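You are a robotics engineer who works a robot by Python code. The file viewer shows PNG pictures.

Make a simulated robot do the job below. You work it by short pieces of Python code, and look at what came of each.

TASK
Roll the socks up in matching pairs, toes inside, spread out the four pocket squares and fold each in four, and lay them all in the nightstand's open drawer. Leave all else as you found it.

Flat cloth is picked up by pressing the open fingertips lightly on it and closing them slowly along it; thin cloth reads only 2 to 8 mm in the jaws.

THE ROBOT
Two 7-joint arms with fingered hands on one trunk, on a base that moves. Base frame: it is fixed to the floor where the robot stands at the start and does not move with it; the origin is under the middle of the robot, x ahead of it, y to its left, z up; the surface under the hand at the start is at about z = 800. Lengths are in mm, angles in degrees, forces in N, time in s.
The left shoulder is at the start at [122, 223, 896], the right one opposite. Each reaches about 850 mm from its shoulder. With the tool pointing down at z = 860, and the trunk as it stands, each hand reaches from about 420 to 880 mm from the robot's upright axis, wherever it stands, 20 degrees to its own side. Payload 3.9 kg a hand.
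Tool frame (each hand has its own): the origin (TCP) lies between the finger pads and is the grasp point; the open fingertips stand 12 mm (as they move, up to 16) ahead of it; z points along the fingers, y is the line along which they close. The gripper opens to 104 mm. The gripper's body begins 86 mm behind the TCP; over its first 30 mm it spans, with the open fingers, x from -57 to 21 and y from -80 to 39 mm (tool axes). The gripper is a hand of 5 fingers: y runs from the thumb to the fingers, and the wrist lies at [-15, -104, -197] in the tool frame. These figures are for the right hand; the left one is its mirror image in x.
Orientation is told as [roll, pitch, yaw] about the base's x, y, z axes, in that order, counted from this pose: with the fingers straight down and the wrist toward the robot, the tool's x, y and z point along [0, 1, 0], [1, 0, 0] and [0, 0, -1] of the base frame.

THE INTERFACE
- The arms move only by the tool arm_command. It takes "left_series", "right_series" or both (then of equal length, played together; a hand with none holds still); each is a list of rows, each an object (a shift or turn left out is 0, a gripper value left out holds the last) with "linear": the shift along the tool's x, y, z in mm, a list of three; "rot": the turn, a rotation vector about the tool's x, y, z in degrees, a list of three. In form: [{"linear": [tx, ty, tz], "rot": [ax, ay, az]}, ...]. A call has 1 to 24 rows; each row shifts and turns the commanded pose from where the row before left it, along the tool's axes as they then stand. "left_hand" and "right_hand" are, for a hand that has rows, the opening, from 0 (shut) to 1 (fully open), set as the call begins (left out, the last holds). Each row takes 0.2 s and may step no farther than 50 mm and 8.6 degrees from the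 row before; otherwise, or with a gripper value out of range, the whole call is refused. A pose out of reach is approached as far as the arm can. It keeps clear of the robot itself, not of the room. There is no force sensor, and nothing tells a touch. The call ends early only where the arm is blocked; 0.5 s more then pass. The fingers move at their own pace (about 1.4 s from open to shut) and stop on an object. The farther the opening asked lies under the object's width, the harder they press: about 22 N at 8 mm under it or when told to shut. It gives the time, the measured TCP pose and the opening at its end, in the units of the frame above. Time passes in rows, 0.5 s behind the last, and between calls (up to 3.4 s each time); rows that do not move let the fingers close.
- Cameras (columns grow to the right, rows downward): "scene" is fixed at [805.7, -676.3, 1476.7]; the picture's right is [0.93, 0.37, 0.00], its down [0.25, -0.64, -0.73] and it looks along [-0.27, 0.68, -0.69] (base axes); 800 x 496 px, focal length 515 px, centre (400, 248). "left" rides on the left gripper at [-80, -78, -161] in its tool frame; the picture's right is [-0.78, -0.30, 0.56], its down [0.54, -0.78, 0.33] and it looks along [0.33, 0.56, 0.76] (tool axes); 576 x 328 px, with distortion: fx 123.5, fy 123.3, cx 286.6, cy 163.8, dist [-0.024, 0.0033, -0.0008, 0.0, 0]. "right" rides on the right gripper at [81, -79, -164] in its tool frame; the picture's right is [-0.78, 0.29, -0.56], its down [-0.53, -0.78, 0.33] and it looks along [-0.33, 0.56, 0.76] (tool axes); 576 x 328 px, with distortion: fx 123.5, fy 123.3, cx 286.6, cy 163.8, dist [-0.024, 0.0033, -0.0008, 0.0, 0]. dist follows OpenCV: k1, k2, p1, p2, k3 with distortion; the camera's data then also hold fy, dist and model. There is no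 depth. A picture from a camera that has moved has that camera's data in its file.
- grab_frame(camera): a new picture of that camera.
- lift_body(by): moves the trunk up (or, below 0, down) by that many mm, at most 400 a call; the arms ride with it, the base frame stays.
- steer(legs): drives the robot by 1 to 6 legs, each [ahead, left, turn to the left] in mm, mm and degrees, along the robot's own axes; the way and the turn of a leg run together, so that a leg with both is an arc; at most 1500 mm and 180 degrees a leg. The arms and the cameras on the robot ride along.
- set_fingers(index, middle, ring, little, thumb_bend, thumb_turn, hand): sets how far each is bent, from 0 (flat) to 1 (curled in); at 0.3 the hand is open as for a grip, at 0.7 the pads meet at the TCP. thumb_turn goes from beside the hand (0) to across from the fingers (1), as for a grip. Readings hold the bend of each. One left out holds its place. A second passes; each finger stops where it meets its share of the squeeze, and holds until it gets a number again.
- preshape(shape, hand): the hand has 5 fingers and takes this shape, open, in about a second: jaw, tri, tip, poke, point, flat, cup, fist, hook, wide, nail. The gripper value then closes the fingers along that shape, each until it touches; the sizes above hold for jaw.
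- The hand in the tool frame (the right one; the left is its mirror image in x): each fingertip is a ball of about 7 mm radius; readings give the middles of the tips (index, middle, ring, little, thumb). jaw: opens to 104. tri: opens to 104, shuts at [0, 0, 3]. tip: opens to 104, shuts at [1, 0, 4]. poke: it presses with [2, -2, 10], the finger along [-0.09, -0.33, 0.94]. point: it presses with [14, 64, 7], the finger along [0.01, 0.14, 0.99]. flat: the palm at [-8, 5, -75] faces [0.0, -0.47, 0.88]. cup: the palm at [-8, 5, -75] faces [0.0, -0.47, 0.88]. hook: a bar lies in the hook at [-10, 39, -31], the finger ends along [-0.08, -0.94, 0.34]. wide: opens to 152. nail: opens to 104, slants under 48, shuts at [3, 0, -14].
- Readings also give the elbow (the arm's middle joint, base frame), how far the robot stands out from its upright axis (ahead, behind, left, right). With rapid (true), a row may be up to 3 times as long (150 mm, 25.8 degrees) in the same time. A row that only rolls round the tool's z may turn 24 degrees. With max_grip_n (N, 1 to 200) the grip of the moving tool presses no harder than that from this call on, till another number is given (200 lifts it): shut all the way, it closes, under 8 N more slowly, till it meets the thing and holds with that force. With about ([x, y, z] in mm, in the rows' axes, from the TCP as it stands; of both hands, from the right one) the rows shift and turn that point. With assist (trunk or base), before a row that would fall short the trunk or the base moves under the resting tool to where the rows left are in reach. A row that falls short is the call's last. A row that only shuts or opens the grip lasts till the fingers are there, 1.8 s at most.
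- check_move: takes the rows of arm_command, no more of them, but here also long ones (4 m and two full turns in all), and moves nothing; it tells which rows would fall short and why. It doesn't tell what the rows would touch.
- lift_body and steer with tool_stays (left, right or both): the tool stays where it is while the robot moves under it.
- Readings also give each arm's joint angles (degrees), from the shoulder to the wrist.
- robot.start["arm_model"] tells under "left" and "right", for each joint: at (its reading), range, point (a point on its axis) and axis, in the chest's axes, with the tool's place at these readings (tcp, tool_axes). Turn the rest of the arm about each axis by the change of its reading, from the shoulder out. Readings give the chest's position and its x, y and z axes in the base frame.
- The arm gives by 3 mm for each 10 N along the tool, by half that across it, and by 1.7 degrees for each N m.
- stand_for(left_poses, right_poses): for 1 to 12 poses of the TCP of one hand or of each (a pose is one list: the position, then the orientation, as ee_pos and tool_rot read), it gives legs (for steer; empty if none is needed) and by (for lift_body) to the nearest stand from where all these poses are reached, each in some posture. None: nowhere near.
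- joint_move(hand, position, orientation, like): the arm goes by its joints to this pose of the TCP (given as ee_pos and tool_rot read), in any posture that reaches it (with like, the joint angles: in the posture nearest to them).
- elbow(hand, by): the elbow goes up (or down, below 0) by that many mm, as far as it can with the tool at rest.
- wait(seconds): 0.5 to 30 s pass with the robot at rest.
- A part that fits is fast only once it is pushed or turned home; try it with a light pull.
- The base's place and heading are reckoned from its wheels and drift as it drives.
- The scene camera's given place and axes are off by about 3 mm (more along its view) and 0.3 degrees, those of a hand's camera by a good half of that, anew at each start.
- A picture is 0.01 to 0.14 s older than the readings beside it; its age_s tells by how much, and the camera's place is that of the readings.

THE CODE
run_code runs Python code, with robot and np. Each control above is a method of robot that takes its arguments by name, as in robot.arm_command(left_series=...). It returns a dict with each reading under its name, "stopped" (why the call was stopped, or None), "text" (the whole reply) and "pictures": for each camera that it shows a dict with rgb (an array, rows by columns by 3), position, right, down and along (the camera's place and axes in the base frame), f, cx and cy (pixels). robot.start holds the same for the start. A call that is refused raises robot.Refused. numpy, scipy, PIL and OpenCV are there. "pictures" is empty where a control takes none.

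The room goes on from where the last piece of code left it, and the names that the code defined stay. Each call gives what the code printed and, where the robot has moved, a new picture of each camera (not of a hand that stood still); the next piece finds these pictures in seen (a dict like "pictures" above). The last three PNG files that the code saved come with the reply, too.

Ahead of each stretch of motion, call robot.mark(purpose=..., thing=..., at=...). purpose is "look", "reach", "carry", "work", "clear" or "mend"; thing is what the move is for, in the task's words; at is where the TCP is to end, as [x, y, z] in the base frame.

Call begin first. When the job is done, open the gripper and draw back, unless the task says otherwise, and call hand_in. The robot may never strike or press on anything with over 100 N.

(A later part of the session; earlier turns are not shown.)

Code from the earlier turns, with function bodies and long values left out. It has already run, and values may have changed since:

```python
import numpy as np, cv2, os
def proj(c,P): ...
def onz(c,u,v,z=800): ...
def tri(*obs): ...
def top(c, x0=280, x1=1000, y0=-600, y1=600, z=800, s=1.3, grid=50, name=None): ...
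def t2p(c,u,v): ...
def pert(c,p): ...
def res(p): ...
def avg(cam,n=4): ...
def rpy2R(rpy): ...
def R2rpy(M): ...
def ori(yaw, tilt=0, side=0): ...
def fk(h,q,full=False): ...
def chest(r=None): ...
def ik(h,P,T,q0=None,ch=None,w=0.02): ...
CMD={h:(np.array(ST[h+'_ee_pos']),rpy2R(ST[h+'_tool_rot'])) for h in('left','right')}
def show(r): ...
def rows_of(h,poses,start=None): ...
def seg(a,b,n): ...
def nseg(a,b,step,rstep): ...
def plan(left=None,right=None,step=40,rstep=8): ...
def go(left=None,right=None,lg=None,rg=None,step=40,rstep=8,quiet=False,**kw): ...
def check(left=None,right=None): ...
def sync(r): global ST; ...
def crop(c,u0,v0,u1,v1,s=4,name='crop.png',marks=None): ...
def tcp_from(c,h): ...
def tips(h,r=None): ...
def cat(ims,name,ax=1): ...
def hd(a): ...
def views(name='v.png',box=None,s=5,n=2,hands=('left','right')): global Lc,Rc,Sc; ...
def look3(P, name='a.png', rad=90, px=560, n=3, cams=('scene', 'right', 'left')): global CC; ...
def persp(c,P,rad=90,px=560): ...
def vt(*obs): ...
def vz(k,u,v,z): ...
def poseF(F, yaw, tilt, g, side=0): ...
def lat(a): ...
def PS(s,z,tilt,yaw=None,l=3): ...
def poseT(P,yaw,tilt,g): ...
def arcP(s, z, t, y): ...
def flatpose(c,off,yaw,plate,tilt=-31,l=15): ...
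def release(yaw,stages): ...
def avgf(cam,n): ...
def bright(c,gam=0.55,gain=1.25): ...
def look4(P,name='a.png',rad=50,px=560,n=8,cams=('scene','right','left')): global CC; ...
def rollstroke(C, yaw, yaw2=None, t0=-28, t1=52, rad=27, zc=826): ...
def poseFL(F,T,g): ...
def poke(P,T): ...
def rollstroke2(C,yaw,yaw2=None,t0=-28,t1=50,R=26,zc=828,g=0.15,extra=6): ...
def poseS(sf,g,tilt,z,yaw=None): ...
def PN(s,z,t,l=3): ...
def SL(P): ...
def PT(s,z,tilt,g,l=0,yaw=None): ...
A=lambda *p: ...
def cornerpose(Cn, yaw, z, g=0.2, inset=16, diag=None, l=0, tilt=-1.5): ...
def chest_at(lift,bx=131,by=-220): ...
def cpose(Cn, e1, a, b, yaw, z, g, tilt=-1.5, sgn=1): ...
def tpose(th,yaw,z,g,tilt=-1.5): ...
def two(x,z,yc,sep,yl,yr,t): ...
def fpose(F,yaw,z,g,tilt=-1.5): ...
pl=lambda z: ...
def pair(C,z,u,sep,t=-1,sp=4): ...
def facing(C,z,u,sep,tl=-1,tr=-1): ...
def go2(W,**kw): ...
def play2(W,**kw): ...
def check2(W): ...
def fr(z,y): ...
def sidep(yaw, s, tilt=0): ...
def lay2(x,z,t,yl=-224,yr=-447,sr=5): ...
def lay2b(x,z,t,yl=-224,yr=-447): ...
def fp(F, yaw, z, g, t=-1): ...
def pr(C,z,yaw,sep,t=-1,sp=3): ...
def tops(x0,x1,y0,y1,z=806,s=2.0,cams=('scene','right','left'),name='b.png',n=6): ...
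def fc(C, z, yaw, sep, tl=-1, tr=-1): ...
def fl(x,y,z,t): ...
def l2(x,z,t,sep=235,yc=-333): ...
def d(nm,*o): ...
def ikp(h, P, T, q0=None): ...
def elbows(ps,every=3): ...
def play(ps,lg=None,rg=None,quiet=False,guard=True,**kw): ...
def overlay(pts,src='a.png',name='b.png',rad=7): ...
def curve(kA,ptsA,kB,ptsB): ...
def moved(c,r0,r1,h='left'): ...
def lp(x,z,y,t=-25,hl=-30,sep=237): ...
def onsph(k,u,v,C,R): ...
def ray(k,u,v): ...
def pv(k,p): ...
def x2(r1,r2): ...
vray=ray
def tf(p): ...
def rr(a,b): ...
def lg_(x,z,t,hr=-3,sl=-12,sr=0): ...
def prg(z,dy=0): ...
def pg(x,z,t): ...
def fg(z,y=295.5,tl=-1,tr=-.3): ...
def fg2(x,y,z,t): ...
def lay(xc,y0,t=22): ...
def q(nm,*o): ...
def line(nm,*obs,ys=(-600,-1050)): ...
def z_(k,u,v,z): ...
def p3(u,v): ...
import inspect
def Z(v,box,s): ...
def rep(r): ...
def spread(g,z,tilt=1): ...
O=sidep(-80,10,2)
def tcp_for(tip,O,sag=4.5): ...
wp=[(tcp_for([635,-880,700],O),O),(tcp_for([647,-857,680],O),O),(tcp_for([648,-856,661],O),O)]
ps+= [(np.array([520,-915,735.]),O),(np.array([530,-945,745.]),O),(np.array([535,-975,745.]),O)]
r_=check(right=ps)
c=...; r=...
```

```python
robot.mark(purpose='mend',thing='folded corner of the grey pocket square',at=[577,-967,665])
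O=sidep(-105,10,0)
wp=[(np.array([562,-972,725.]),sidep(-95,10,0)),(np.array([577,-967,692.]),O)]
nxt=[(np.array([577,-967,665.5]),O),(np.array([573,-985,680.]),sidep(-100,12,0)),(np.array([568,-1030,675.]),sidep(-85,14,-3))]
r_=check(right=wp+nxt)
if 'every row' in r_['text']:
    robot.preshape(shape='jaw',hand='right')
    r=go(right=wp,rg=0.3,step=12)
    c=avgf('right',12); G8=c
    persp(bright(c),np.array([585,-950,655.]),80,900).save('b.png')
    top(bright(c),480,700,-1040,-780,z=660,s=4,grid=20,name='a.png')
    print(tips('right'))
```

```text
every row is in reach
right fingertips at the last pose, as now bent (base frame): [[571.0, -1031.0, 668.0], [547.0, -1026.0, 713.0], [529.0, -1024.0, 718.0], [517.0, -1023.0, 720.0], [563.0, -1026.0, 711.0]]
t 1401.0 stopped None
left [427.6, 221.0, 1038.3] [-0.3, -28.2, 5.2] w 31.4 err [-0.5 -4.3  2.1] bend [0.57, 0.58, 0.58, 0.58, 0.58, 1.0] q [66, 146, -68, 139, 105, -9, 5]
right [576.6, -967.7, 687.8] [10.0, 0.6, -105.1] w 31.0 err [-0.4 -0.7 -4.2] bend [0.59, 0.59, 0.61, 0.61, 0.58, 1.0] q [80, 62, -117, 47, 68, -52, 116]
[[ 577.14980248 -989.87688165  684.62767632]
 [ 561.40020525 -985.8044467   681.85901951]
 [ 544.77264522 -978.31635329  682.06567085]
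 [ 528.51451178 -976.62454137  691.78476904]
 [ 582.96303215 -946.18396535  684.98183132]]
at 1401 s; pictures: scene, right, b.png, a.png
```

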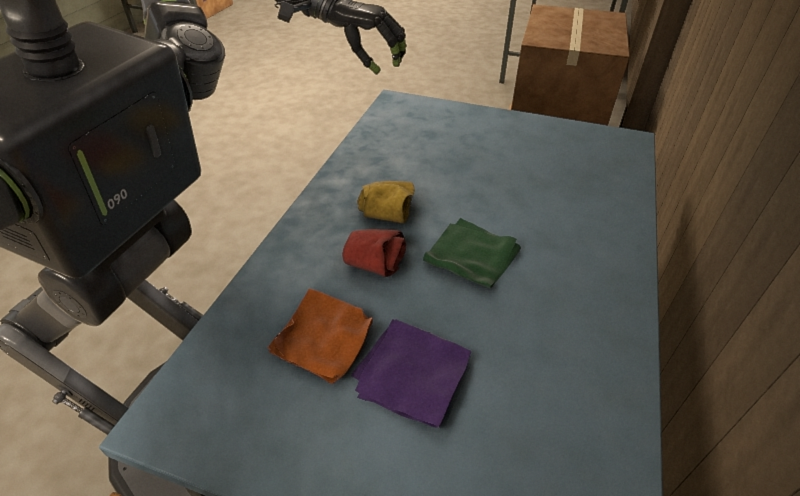

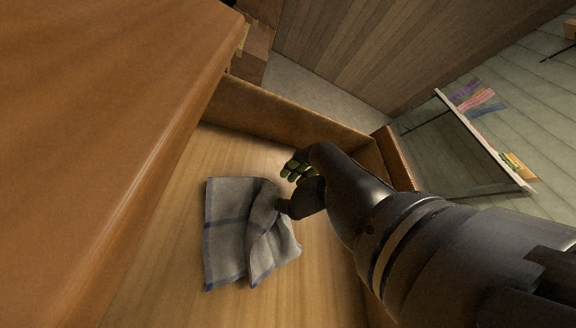

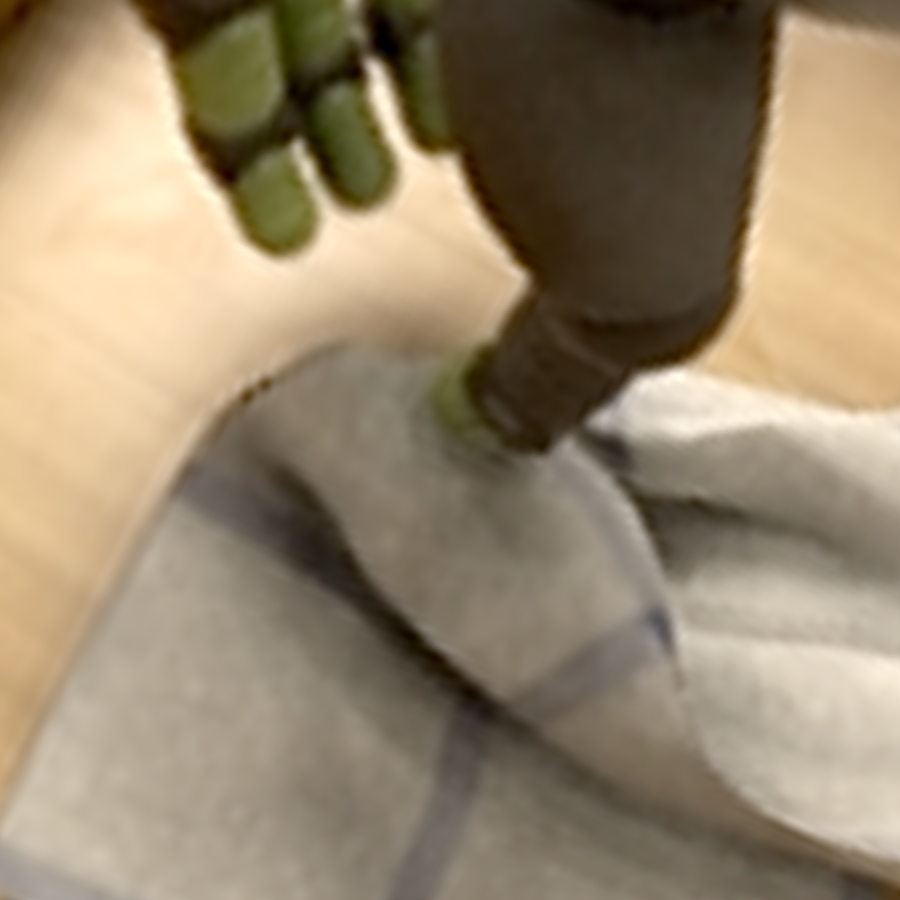

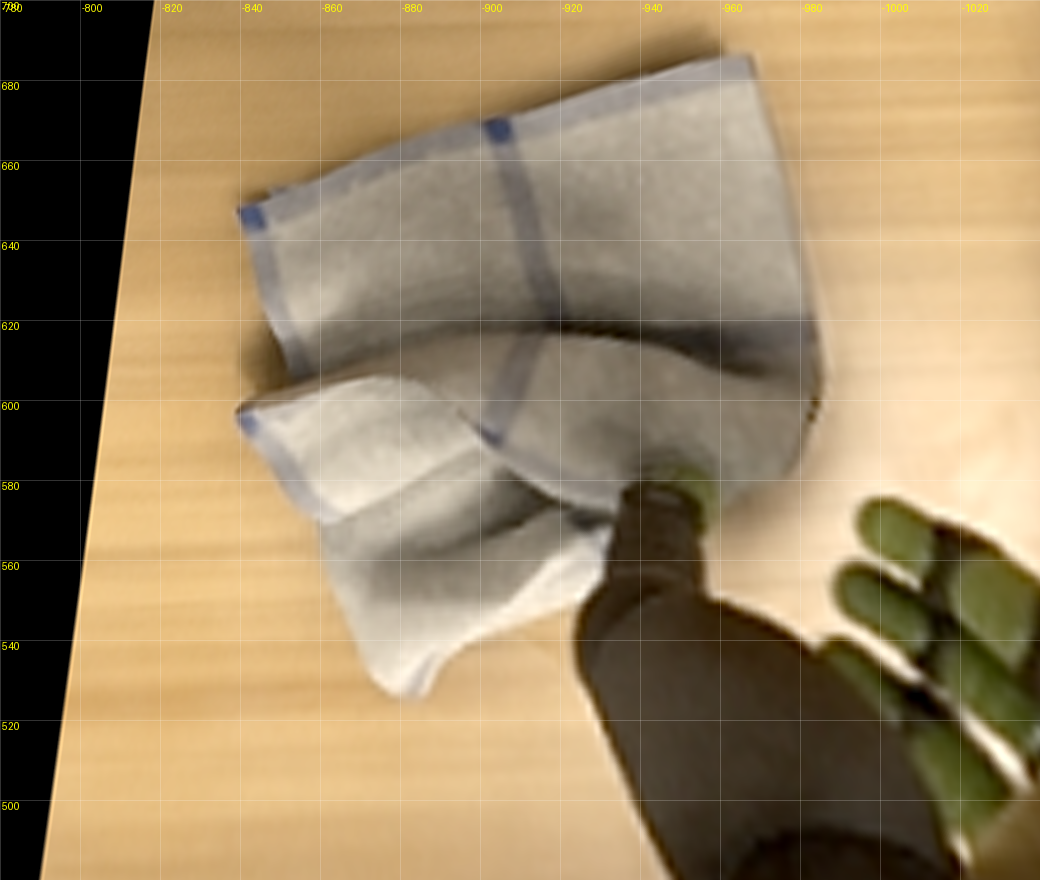

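```python
O=sidep(-105,10,0)
P=np.array([579,-968,665.])
r=go(right=[(P+[0,0,12],O),(P+[0,0,4],O),(P,O)],step=15,quiet=True); rep(r)
r=play(dict(right=[(P,O)]*5),rg=0,max_grip_n=7,quiet=True); rep(r)
robot.mark(purpose='mend',thing='folded corner of the grey pocket square',at=[570,-1005,680])
r=go(right=[(P+[0,-3,5],O),(P+[-3,-14,14],sidep(-102,11,0)),(P+[-7,-35,18],sidep(-95,12,0))],step=12); 
c=avgf('right',12); G9=c
persp(bright(c),np.array([595,-930,655.]),120,900).save('b.png')
top(bright(c),480,700,-1040,-780,z=655,s=4,grid=20,name='a.png')
```

```text
cmd z 665.0 told [578.2, -968.1, 660.8] [10.0, 0.6, -105.0] dz -4.2 tipz [3.6, 3.6, 0.1, -11.7, 3.5] tipy [23.0, 22.7, 23.1, 24.7, -23.2] None
cmd z 665.0 told [578.6, -968.4, 661.2] [10.0, 0.6, -105.0] dz -3.8 tipz [3.9, 4.5, 0.3, -12.2, 4.7] tipy [3.3, 2.2, 0.1, 2.6, -11.0] None
t 1406.6 stopped None
left [427.6, 220.9, 1038.3] [-0.3, -28.2, 5.2] w 31.4 err [-0.5 -4.4  2.1] bend [0.57, 0.58, 0.58, 0.58, 0.58, 1.0] q [66, 146, -68, 139, 105, -9, 5]
right [571.3, -1003.3, 677.8] [12.0, 0.2, -95.0] w 0.0 err [-0.7 -0.3 -5.2] bend [0.69, 0.71, 0.72, 0.72, 0.7, 1.0] q [74, 63, -114, 40, 71, -39, 103]
at 1408 s; pictures: scene, right, b.png, a.png
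```

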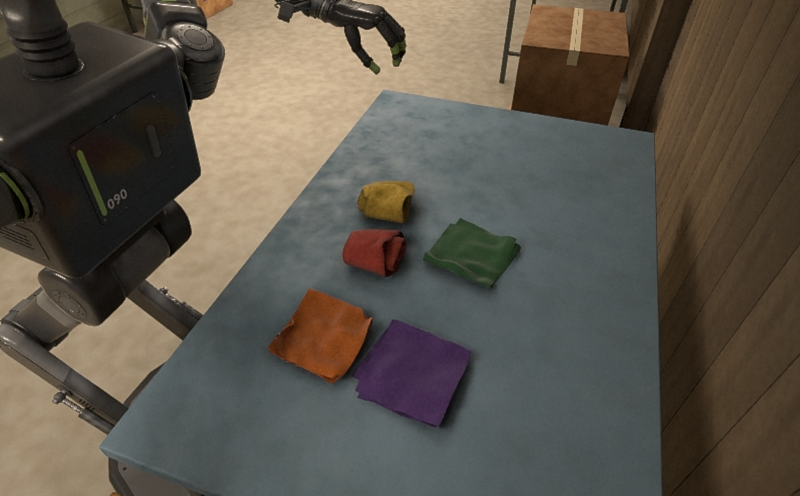

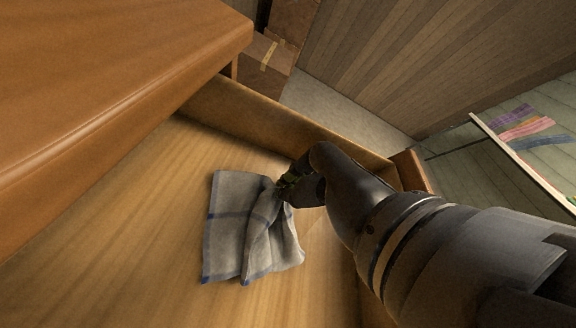

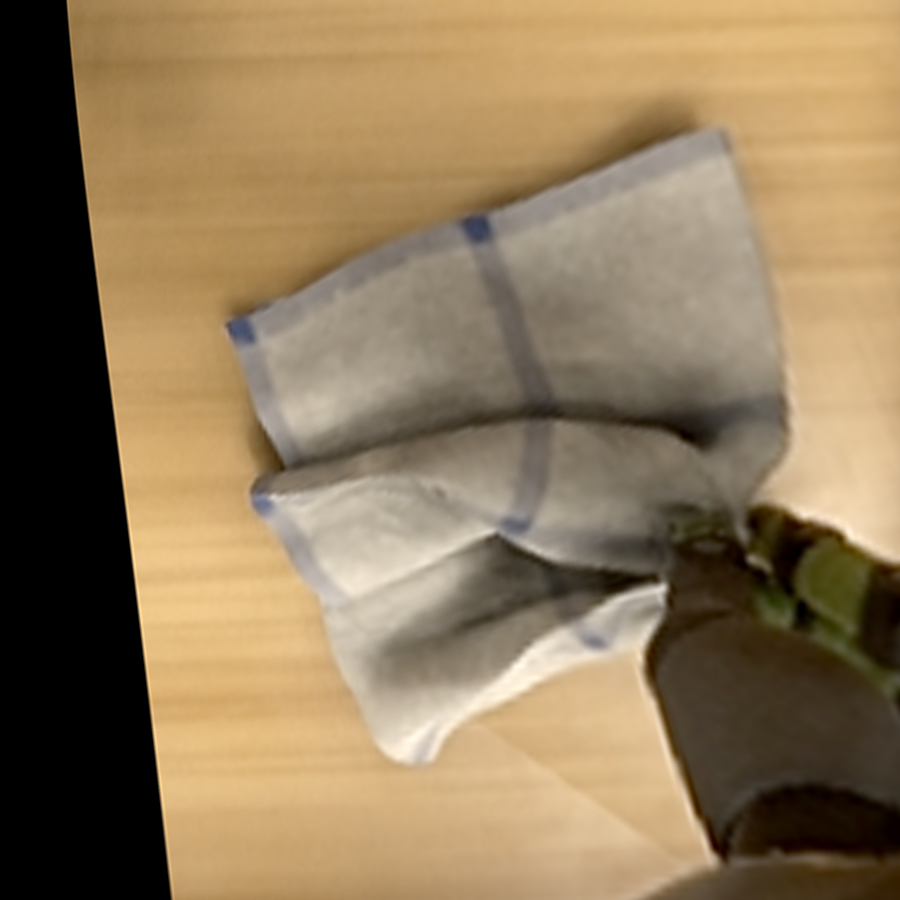

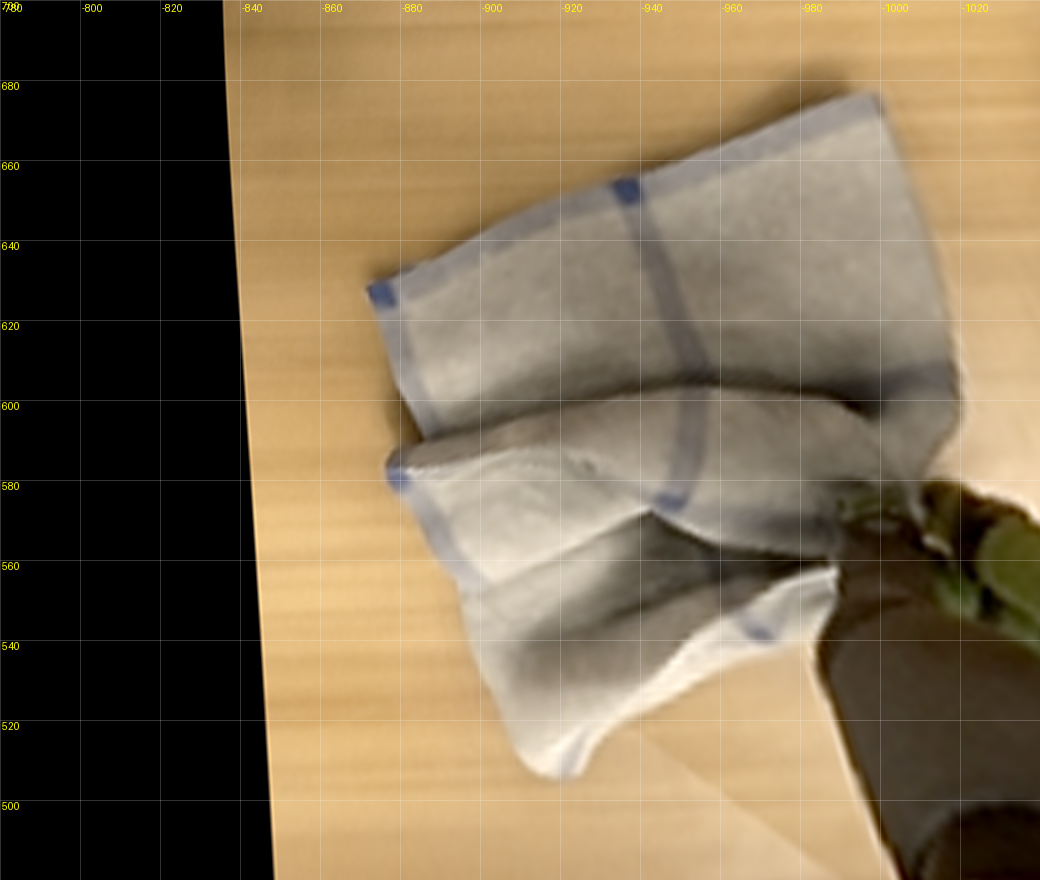

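```python
robot.mark(purpose='clear',thing='grey pocket square',at=[520,-900,860])
P=CMD['right'][0].copy(); O=sidep(-95,12,0)
ps=[(P+[0,0,0],O),(P+[0,-1,2],O),(P+[0,-3,7],O),(P+[-2,-4,18],O),(P+[-8,-2,40],O),(P+[-22,8,70],sidep(-88,10,0))]
r=play(dict(right=ps),rg=0.38)
c=avgf('right',12); G10=c
top(bright(c),480,700,-1080,-820,z=655,s=4,grid=20,name='a.png')
s=avgf('scene',8); SP=s
top(bright(s),400,800,-400,140,z=804,s=2.6,grid=20,name='b.png')
```

```text
t 1411.1 stopped None
left [426.9, 221.0, 1038.4] [-0.4, -28.2, 5.2] w 31.4 err [-1.2 -4.3  2.2] bend [0.57, 0.58, 0.58, 0.58, 0.58, 1.0] q [65, 146, -68, 139, 105, -8, 6]
right [549.0, -995.8, 748.6] [10.0, 0.5, -87.8] w 38.9 err [-1.  -0.8 -4.4] bend [0.55, 0.55, 0.55, 0.55, 0.55, 1.0] q [88, 77, -115, 60, 62, -46, 97]
at 1411 s; pictures: scene, right, a.png, b.png
```

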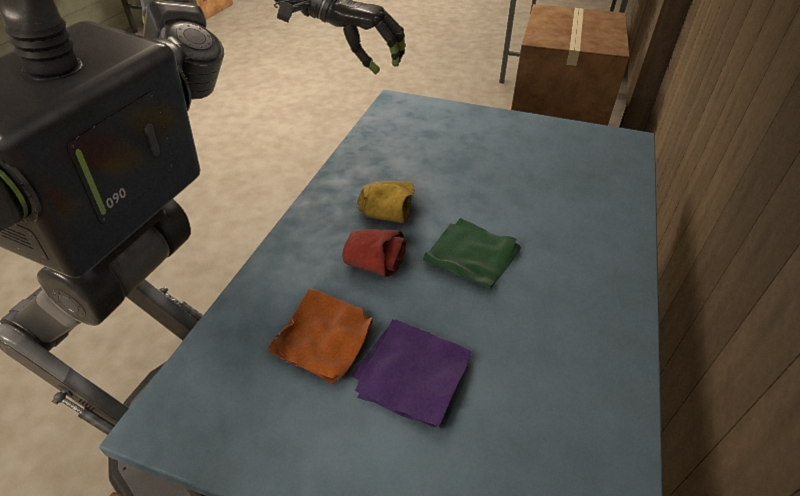

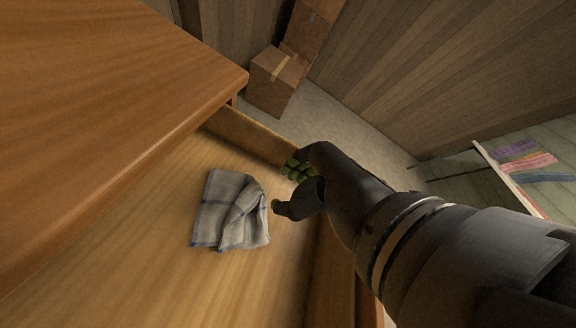

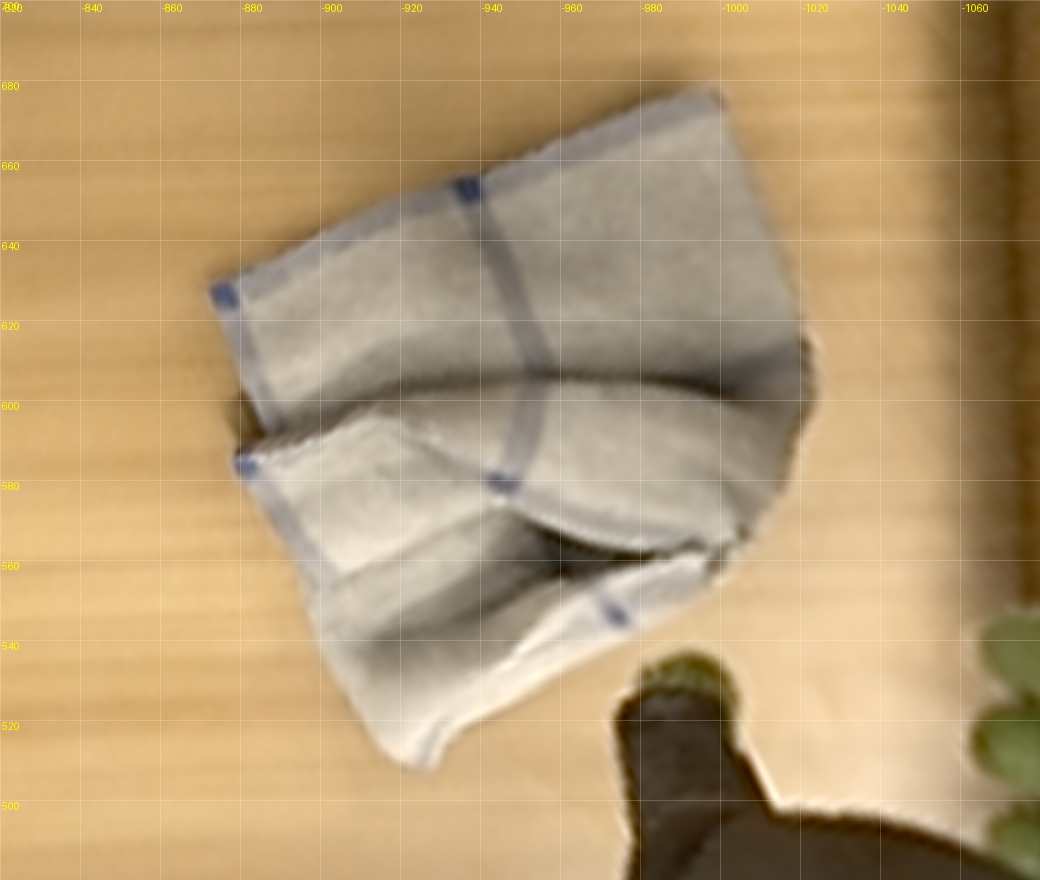

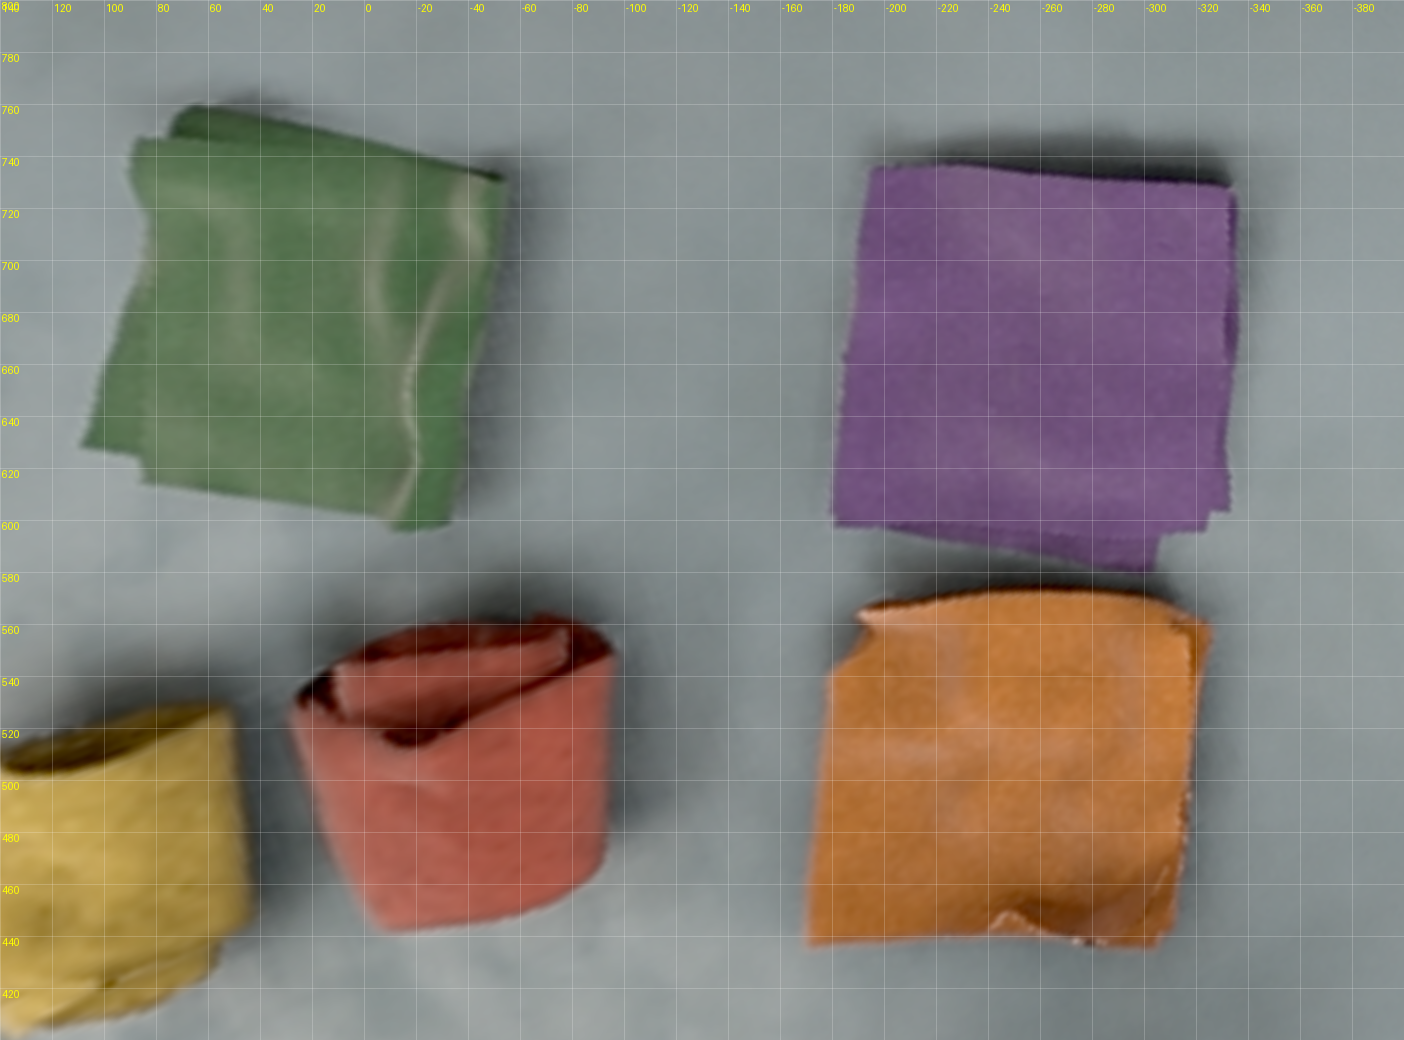

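```python
O=sidep(-108,10,-3)
P=np.array([566,-1000,664.])
wp=[(P+[-4,0,50],sidep(-100,10,-2)),(P+[0,0,25],O),(P,O),(P+[0,10,60],O),(P+[-10,60,160],sidep(-95,5,-3)),(np.array([540,-820,900.]),sidep(-70,0,-10)),(np.array([530,-620,1020.]),sidep(-30,0,-10)),(np.array([520,-450,1030.]),sidep(0,0,-5))]
r_=check(right=wp)
print(elbows(plan(right=wp))['right'][::2].round(0))
import dis
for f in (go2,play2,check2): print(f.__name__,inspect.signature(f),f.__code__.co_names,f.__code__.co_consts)
```

```text
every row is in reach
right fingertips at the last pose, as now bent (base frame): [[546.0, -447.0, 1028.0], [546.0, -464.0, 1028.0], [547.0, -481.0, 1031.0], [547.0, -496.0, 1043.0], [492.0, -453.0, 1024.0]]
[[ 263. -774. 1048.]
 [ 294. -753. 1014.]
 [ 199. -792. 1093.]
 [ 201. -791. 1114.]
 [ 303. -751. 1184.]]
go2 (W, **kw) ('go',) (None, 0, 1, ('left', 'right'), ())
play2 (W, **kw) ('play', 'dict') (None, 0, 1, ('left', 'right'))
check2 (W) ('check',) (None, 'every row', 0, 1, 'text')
at 1411 s; pictures: scene
```

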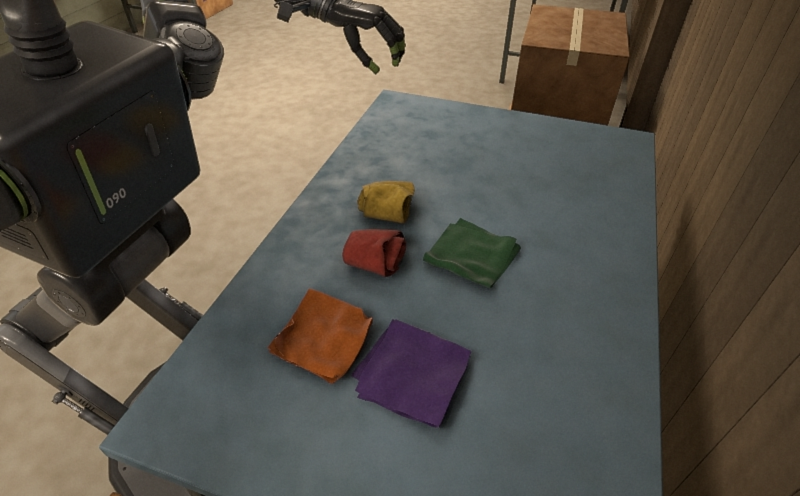

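```python
robot.mark(purpose='mend',thing='grey pocket square',at=[566,-1000,664])
r=go(right=[(P+[-4,0,50],sidep(-100,10,-2)),(P+[0,0,25],O),(P+[0,0,11],O),(P+[0,0,4],O),(P,O)],rg=0.36,step=20,quiet=True); rep(r)
c=avgf('right',6); persp(bright(c),np.array([575,-990,655.]),80,700).save('a.png')
r=play(dict(right=[(P,O)]*6),rg=0,max_grip_n=7,quiet=True); rep(r)
robot.mark(purpose='mend',thing='grey pocket square',at=[570,-975,760])
r=go(right=[(P+[0,0,5],O),(P+[0,1,14],O),(P+[1,4,30],O),(P+[3,12,60],O),(P+[4,25,96],sidep(-102,7,-3))],step=20)
c=avgf('right',10); persp(bright(c),np.array([590,-950,690.]),130,900).save('b.png')
```

```text
cmd z 664.0 told [565.1, -999.9, 660.1] [9.9, -2.5, -108.5] dz -3.9 tipz [4.0, 4.4, 0.0, -12.0, 3.0] tipy [26.1, 26.2, 26.4, 27.9, -26.7] None
cmd z 664.0 told [565.2, -1000.7, 660.8] [9.9, -2.6, -108.5] dz -3.2 tipz [5.1, 5.1, 1.2, -12.0, 4.0] tipy [6.8, 2.5, -0.2, 1.5, -10.8] None
t 1417.8 stopped None
left [427.4, 220.9, 1038.4] [-0.3, -28.2, 5.2] w 31.4 err [-0.7 -4.4  2.2] bend [0.57, 0.58, 0.58, 0.58, 0.58, 1.0] q [65, 146, -68, 139, 105, -9, 5]
right [569.8, -975.8, 755.6] [6.8, -2.4, -102.1] w 0.0 err [-0.2 -0.8 -4.4] bend [0.67, 0.7, 0.72, 0.72, 0.7, 1.0] q [90, 68, -116, 56, 61, -62, 110]
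at 1418 s; pictures: scene, right, a.png, b.png
```

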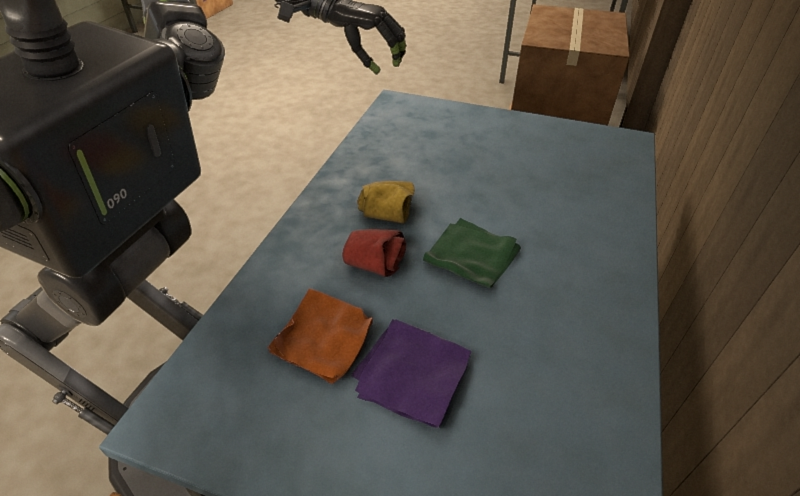

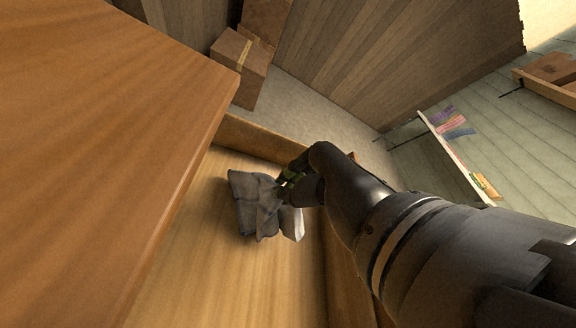

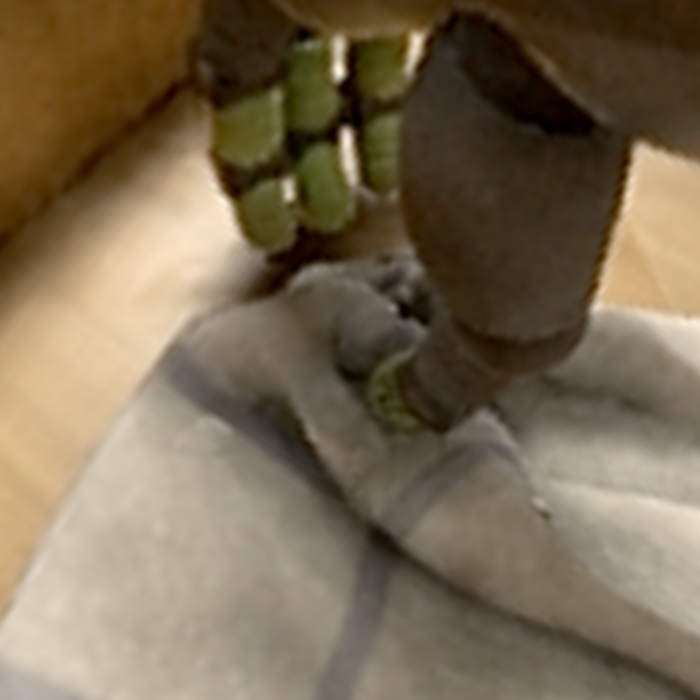

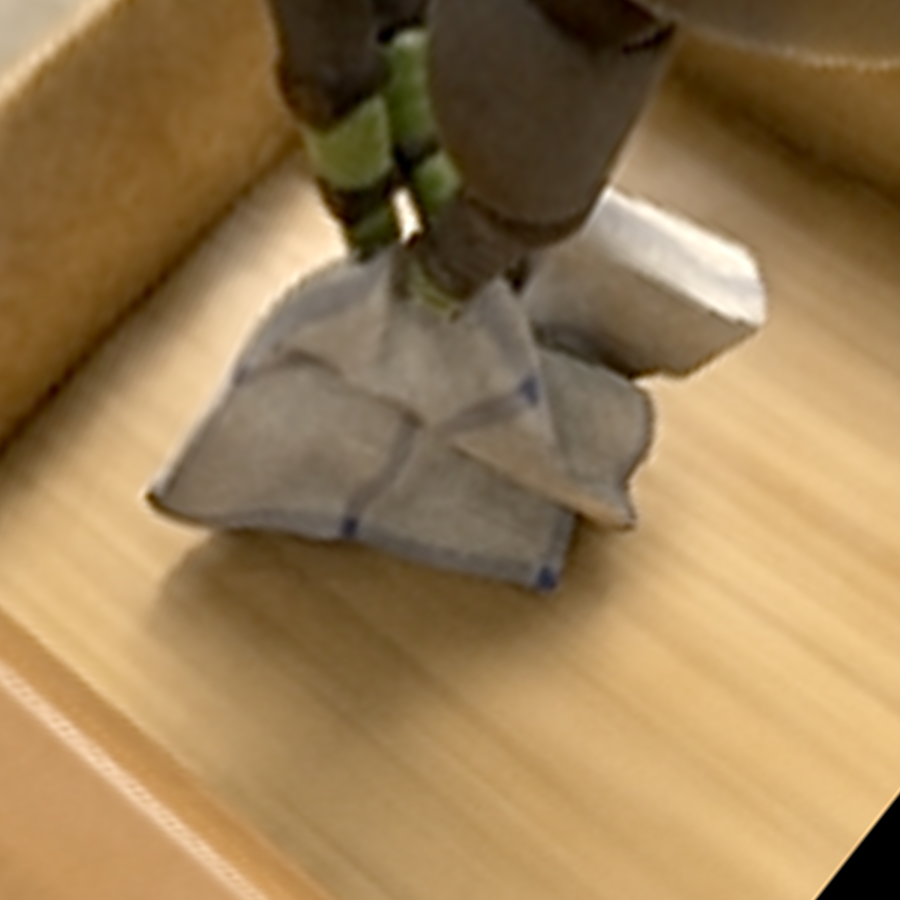

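```python
robot.mark(purpose='mend',thing='grey pocket square',at=[530,-440,1005])
wp=[(np.array([562,-935,830.]),sidep(-95,5,-3)),(np.array([548,-820,915.]),sidep(-70,0,-10)),(np.array([535,-640,1005.]),sidep(-32,0,-10)),(np.array([530,-440,1005.]),sidep(0,0,-3))]
r_=check(right=wp)
if 'every row' in r_['text']:
    r=go(right=wp,step=30,rstep=5)
    look4(np.array([530,-430,915.]),'a.png',rad=120,px=700,n=8,cams=('scene','right'))
```

```text
every row is in reach
right fingertips at the last pose, as now bent (base frame): [[536.0, -436.0, 1000.0], [532.0, -454.0, 999.0], [529.0, -471.0, 1003.0], [530.0, -486.0, 1016.0], [518.0, -443.0, 999.0]]
t 1423.9 stopped None
left [427.3, 222.1, 1037.9] [-0.4, -28.2, 5.2] w 31.4 err [-0.8 -3.2  1.7] bend [0.57, 0.58, 0.58, 0.58, 0.58, 1.0] q [65, 146, -68, 139, 106, -8, 4]
right [529.5, -442.6, 1004.3] [0.3, -2.9, 0.0] w 0.0 err [-0.5 -2.6 -0.7] bend [0.67, 0.7, 0.72, 0.72, 0.7, 1.0] q [124, 62, -98, 138, 73, -81, 77]
at 1425 s; pictures: scene, right, a.png
```

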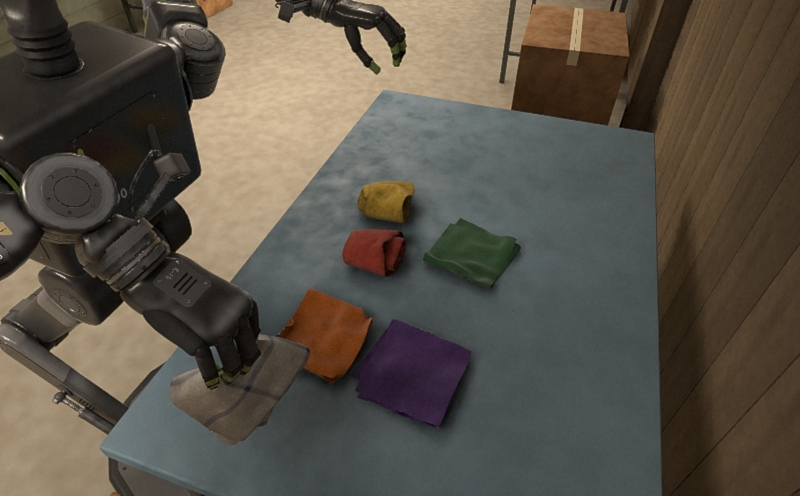

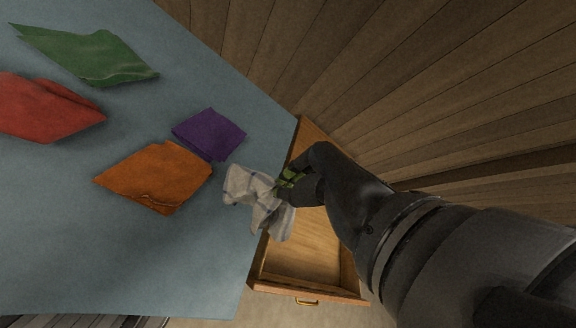

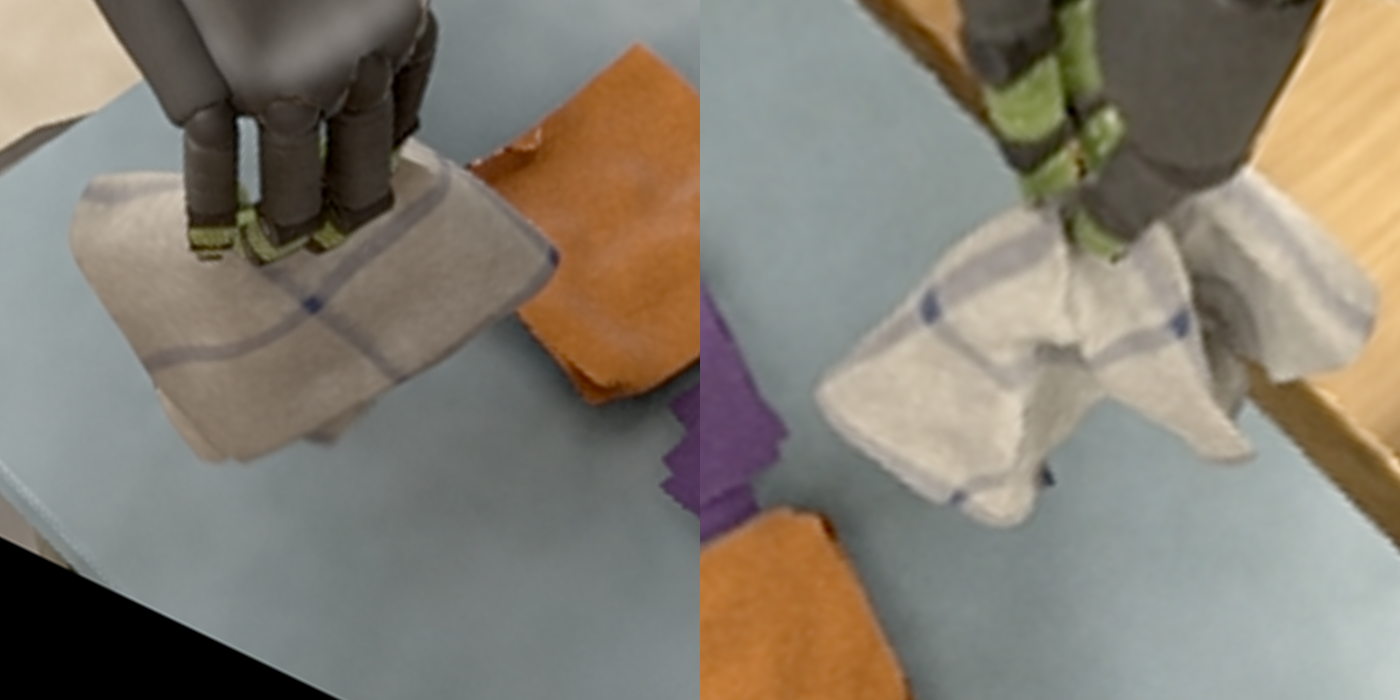

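```python
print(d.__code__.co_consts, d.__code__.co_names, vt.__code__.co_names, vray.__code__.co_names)
try:
    d('near crease corner',('scene',415,140),('right',820-700,392))
    d('L1 open corner',('scene',325,440),('right',1045-700,480))
    d('lower far corner',('scene',85,195),('right',1372-700,310))
except Exception as e:
    print('err',e)
T=np.array([529.5,-442.6,1004.3])
for nm,u,v,R in [('L4 open',215,458,170),('L4 hem mid',155,365,140),('L4 near mid',400,380,140),('dark',555,257,120),('centre',312,302,75)]:
    try: print(nm,onsph('scene',u,v,T,R))
    except Exception as e: print(nm,e)
```

```text
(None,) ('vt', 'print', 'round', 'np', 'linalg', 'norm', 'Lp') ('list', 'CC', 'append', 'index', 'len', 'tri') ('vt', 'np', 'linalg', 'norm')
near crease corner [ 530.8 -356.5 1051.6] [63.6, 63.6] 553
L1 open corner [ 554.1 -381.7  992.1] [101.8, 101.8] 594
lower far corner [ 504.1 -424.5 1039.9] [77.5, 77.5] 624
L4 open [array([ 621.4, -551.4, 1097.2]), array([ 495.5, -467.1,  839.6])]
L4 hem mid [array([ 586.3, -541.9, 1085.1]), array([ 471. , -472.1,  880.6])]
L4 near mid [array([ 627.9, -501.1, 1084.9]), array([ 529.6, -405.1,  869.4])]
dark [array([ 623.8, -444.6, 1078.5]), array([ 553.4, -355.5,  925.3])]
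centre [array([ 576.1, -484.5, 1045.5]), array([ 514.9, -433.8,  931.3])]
at 1425 s; pictures: none, as the robot has not moved
```

```python
robot.mark(purpose='mend',thing='grey pocket square',at=[605,-488,828])
u=np.array([np.cos(np.radians(-28)),np.sin(np.radians(-28)),0]); E=np.array([605,-488,802.])
path=[(0,172,4),(12,142,8),(45,113,10),(100,86,10),(155,52,6),(195,28,0)]
wp=[(E-u*(195-s)+[0,0,h],sidep(-18,0,t)) for s,h,t in path]
for p,o in wp: print(p.round(0))
r_=check(right=wp)
if 'every row' in r_['text']:
    r=go(right=wp[:1],step=25,rstep=5,quiet=True)
    r=go(right=wp[1:],step=16,rstep=5)
    look4(np.array([540,-430,815.]),'a.png',rad=120,px=750,n=8,cams=('scene','right'))
```

```text
[ 433. -396.  974.]
[ 443. -402.  944.]
[ 473. -418.  915.]
[ 521. -443.  888.]
[ 570. -469.  854.]
[ 605. -488.  830.]
right hand would fall short: row 1, 2 (row 1: joint 4 at its end (1 is at the shoulder); short by 59.0 mm and 10.0 degrees; another posture of the arm reaches the last pose; with assist the robot looks for a place from which the rows are in reach)
right fingertips at the last pose, as now bent (base frame): [[613.0, -485.0, 824.0], [604.0, -501.0, 822.0], [595.0, -516.0, 827.0], [592.0, -531.0, 840.0], [595.0, -485.0, 824.0]]
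at 1425 s; pictures: scene
```

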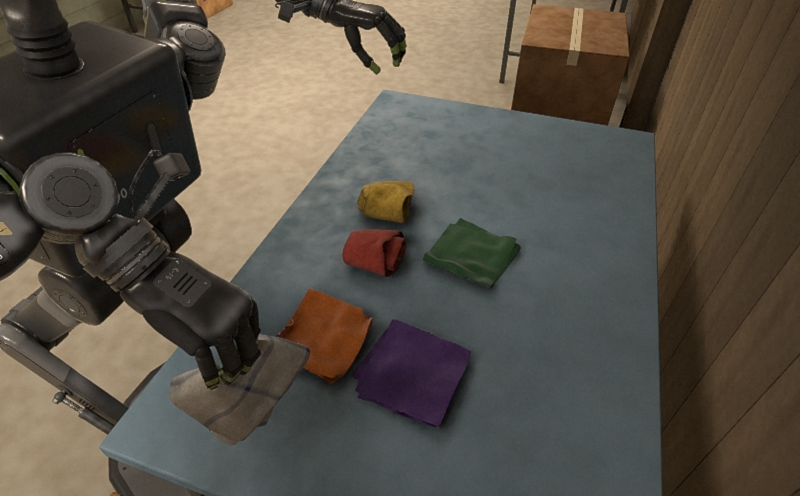

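```python
robot.mark(purpose='mend',thing='grey pocket square',at=[655,-490,828])
u=np.array([np.cos(np.radians(-24)),np.sin(np.radians(-24)),0]); E=np.array([655,-490,802.])
path=[(0,170,10),(12,142,10),(45,113,10),(100,86,10),(150,52,6),(185,28,0)]
wp=[(E-u*(185-s)+[0,0,h],sidep(-18,0,t)) for s,h,t in path]
for p,o in wp: print(p.round(0))
r_=check(right=wp)
if 'every row' in r_['text']:
    ps=plan(right=wp,step=18,rstep=5)
    r=play(ps)
    look4(np.array([590,-425,815.]),'a.png',rad=120,px=750,n=8,cams=('scene','right'))
```

```text
[ 486. -415.  972.]
[ 497. -420.  944.]
[ 527. -433.  915.]
[ 577. -455.  888.]
[ 623. -476.  854.]
[ 655. -490.  830.]
every row is in reach
right fingertips at the last pose, as now bent (base frame): [[663.0, -487.0, 824.0], [654.0, -503.0, 822.0], [646.0, -518.0, 827.0], [642.0, -533.0, 840.0], [645.0, -487.0, 824.0]]
t 1430.3 stopped None
left [427.8, 222.2, 1037.7] [-0.4, -28.1, 5.2] w 31.4 err [-0.3 -3.1  1.5] bend [0.57, 0.58, 0.58, 0.58, 0.58, 1.0] q [65, 146, -68, 139, 106, -8, 4]
right [654.2, -490.5, 828.7] [0.3, 0.1, -18.1] w 0.0 err [-0.8 -0.5 -1.3] bend [0.67, 0.7, 0.72, 0.72, 0.7, 1.0] q [103, 51, -113, 111, 49, -68, 91]
at 1430 s; pictures: scene, right, a.png
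```

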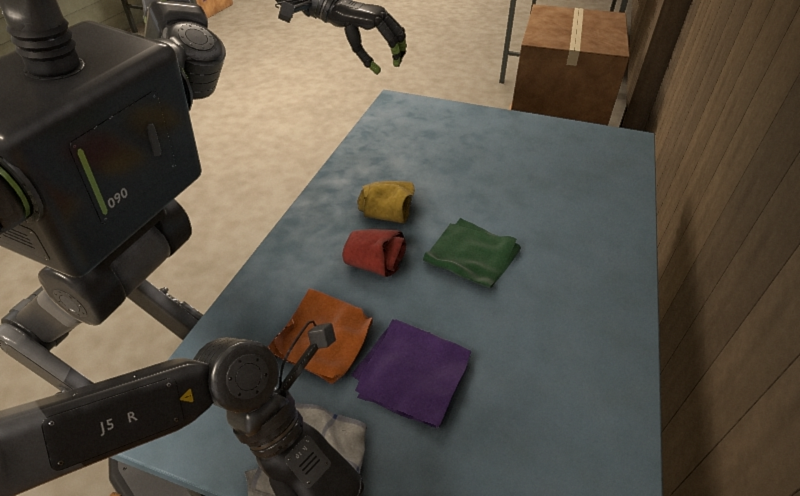

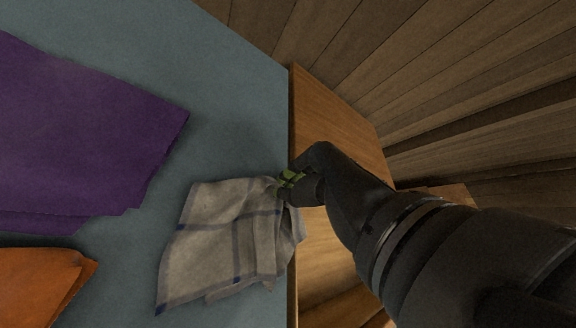

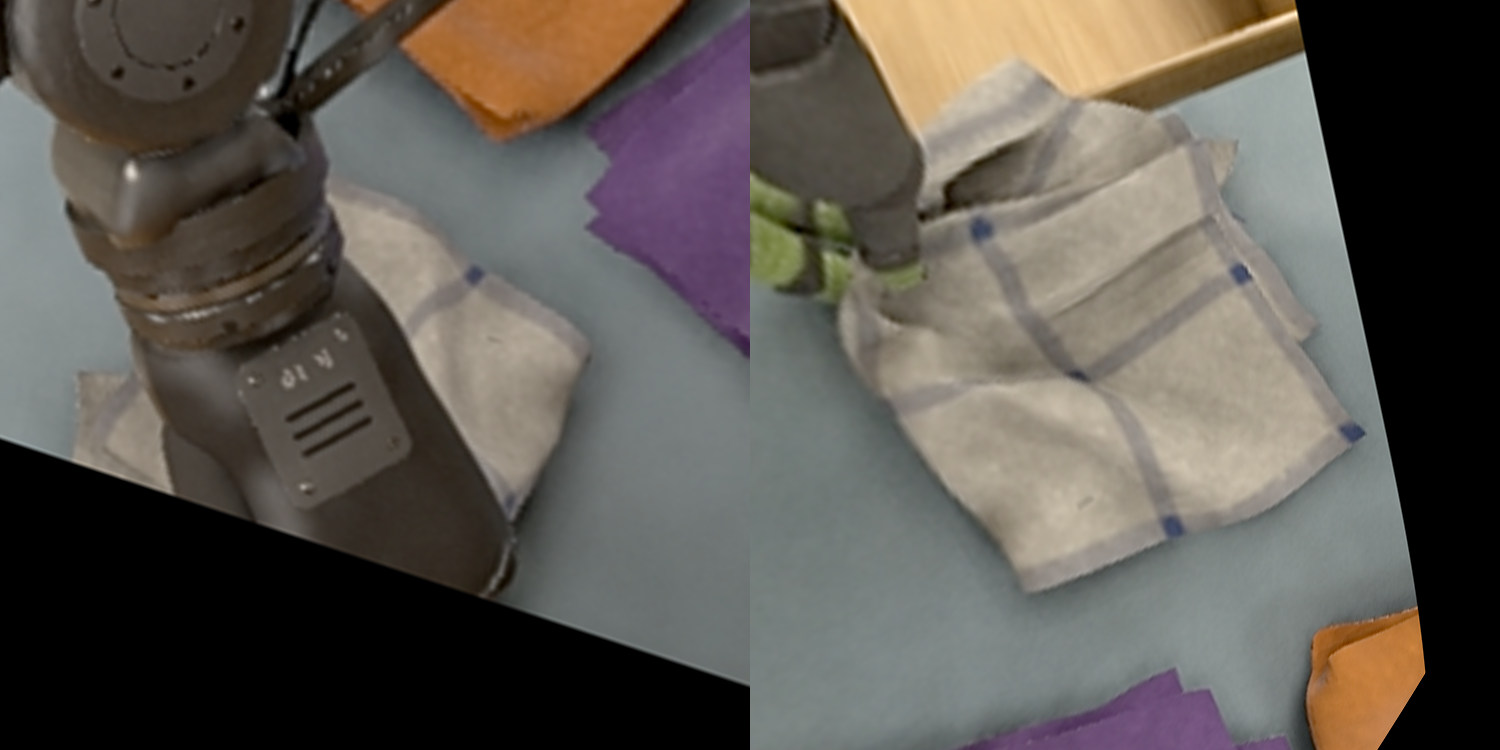

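```python
c=avgf('right',14); G11=c
print(c['position'])
top(bright(c),460,720,-580,-320,z=806,s=4,grid=20,name='a.png')
```

```text
[ 603.7 -390.2  992.7]
at 1430 s; pictures: a.png
```

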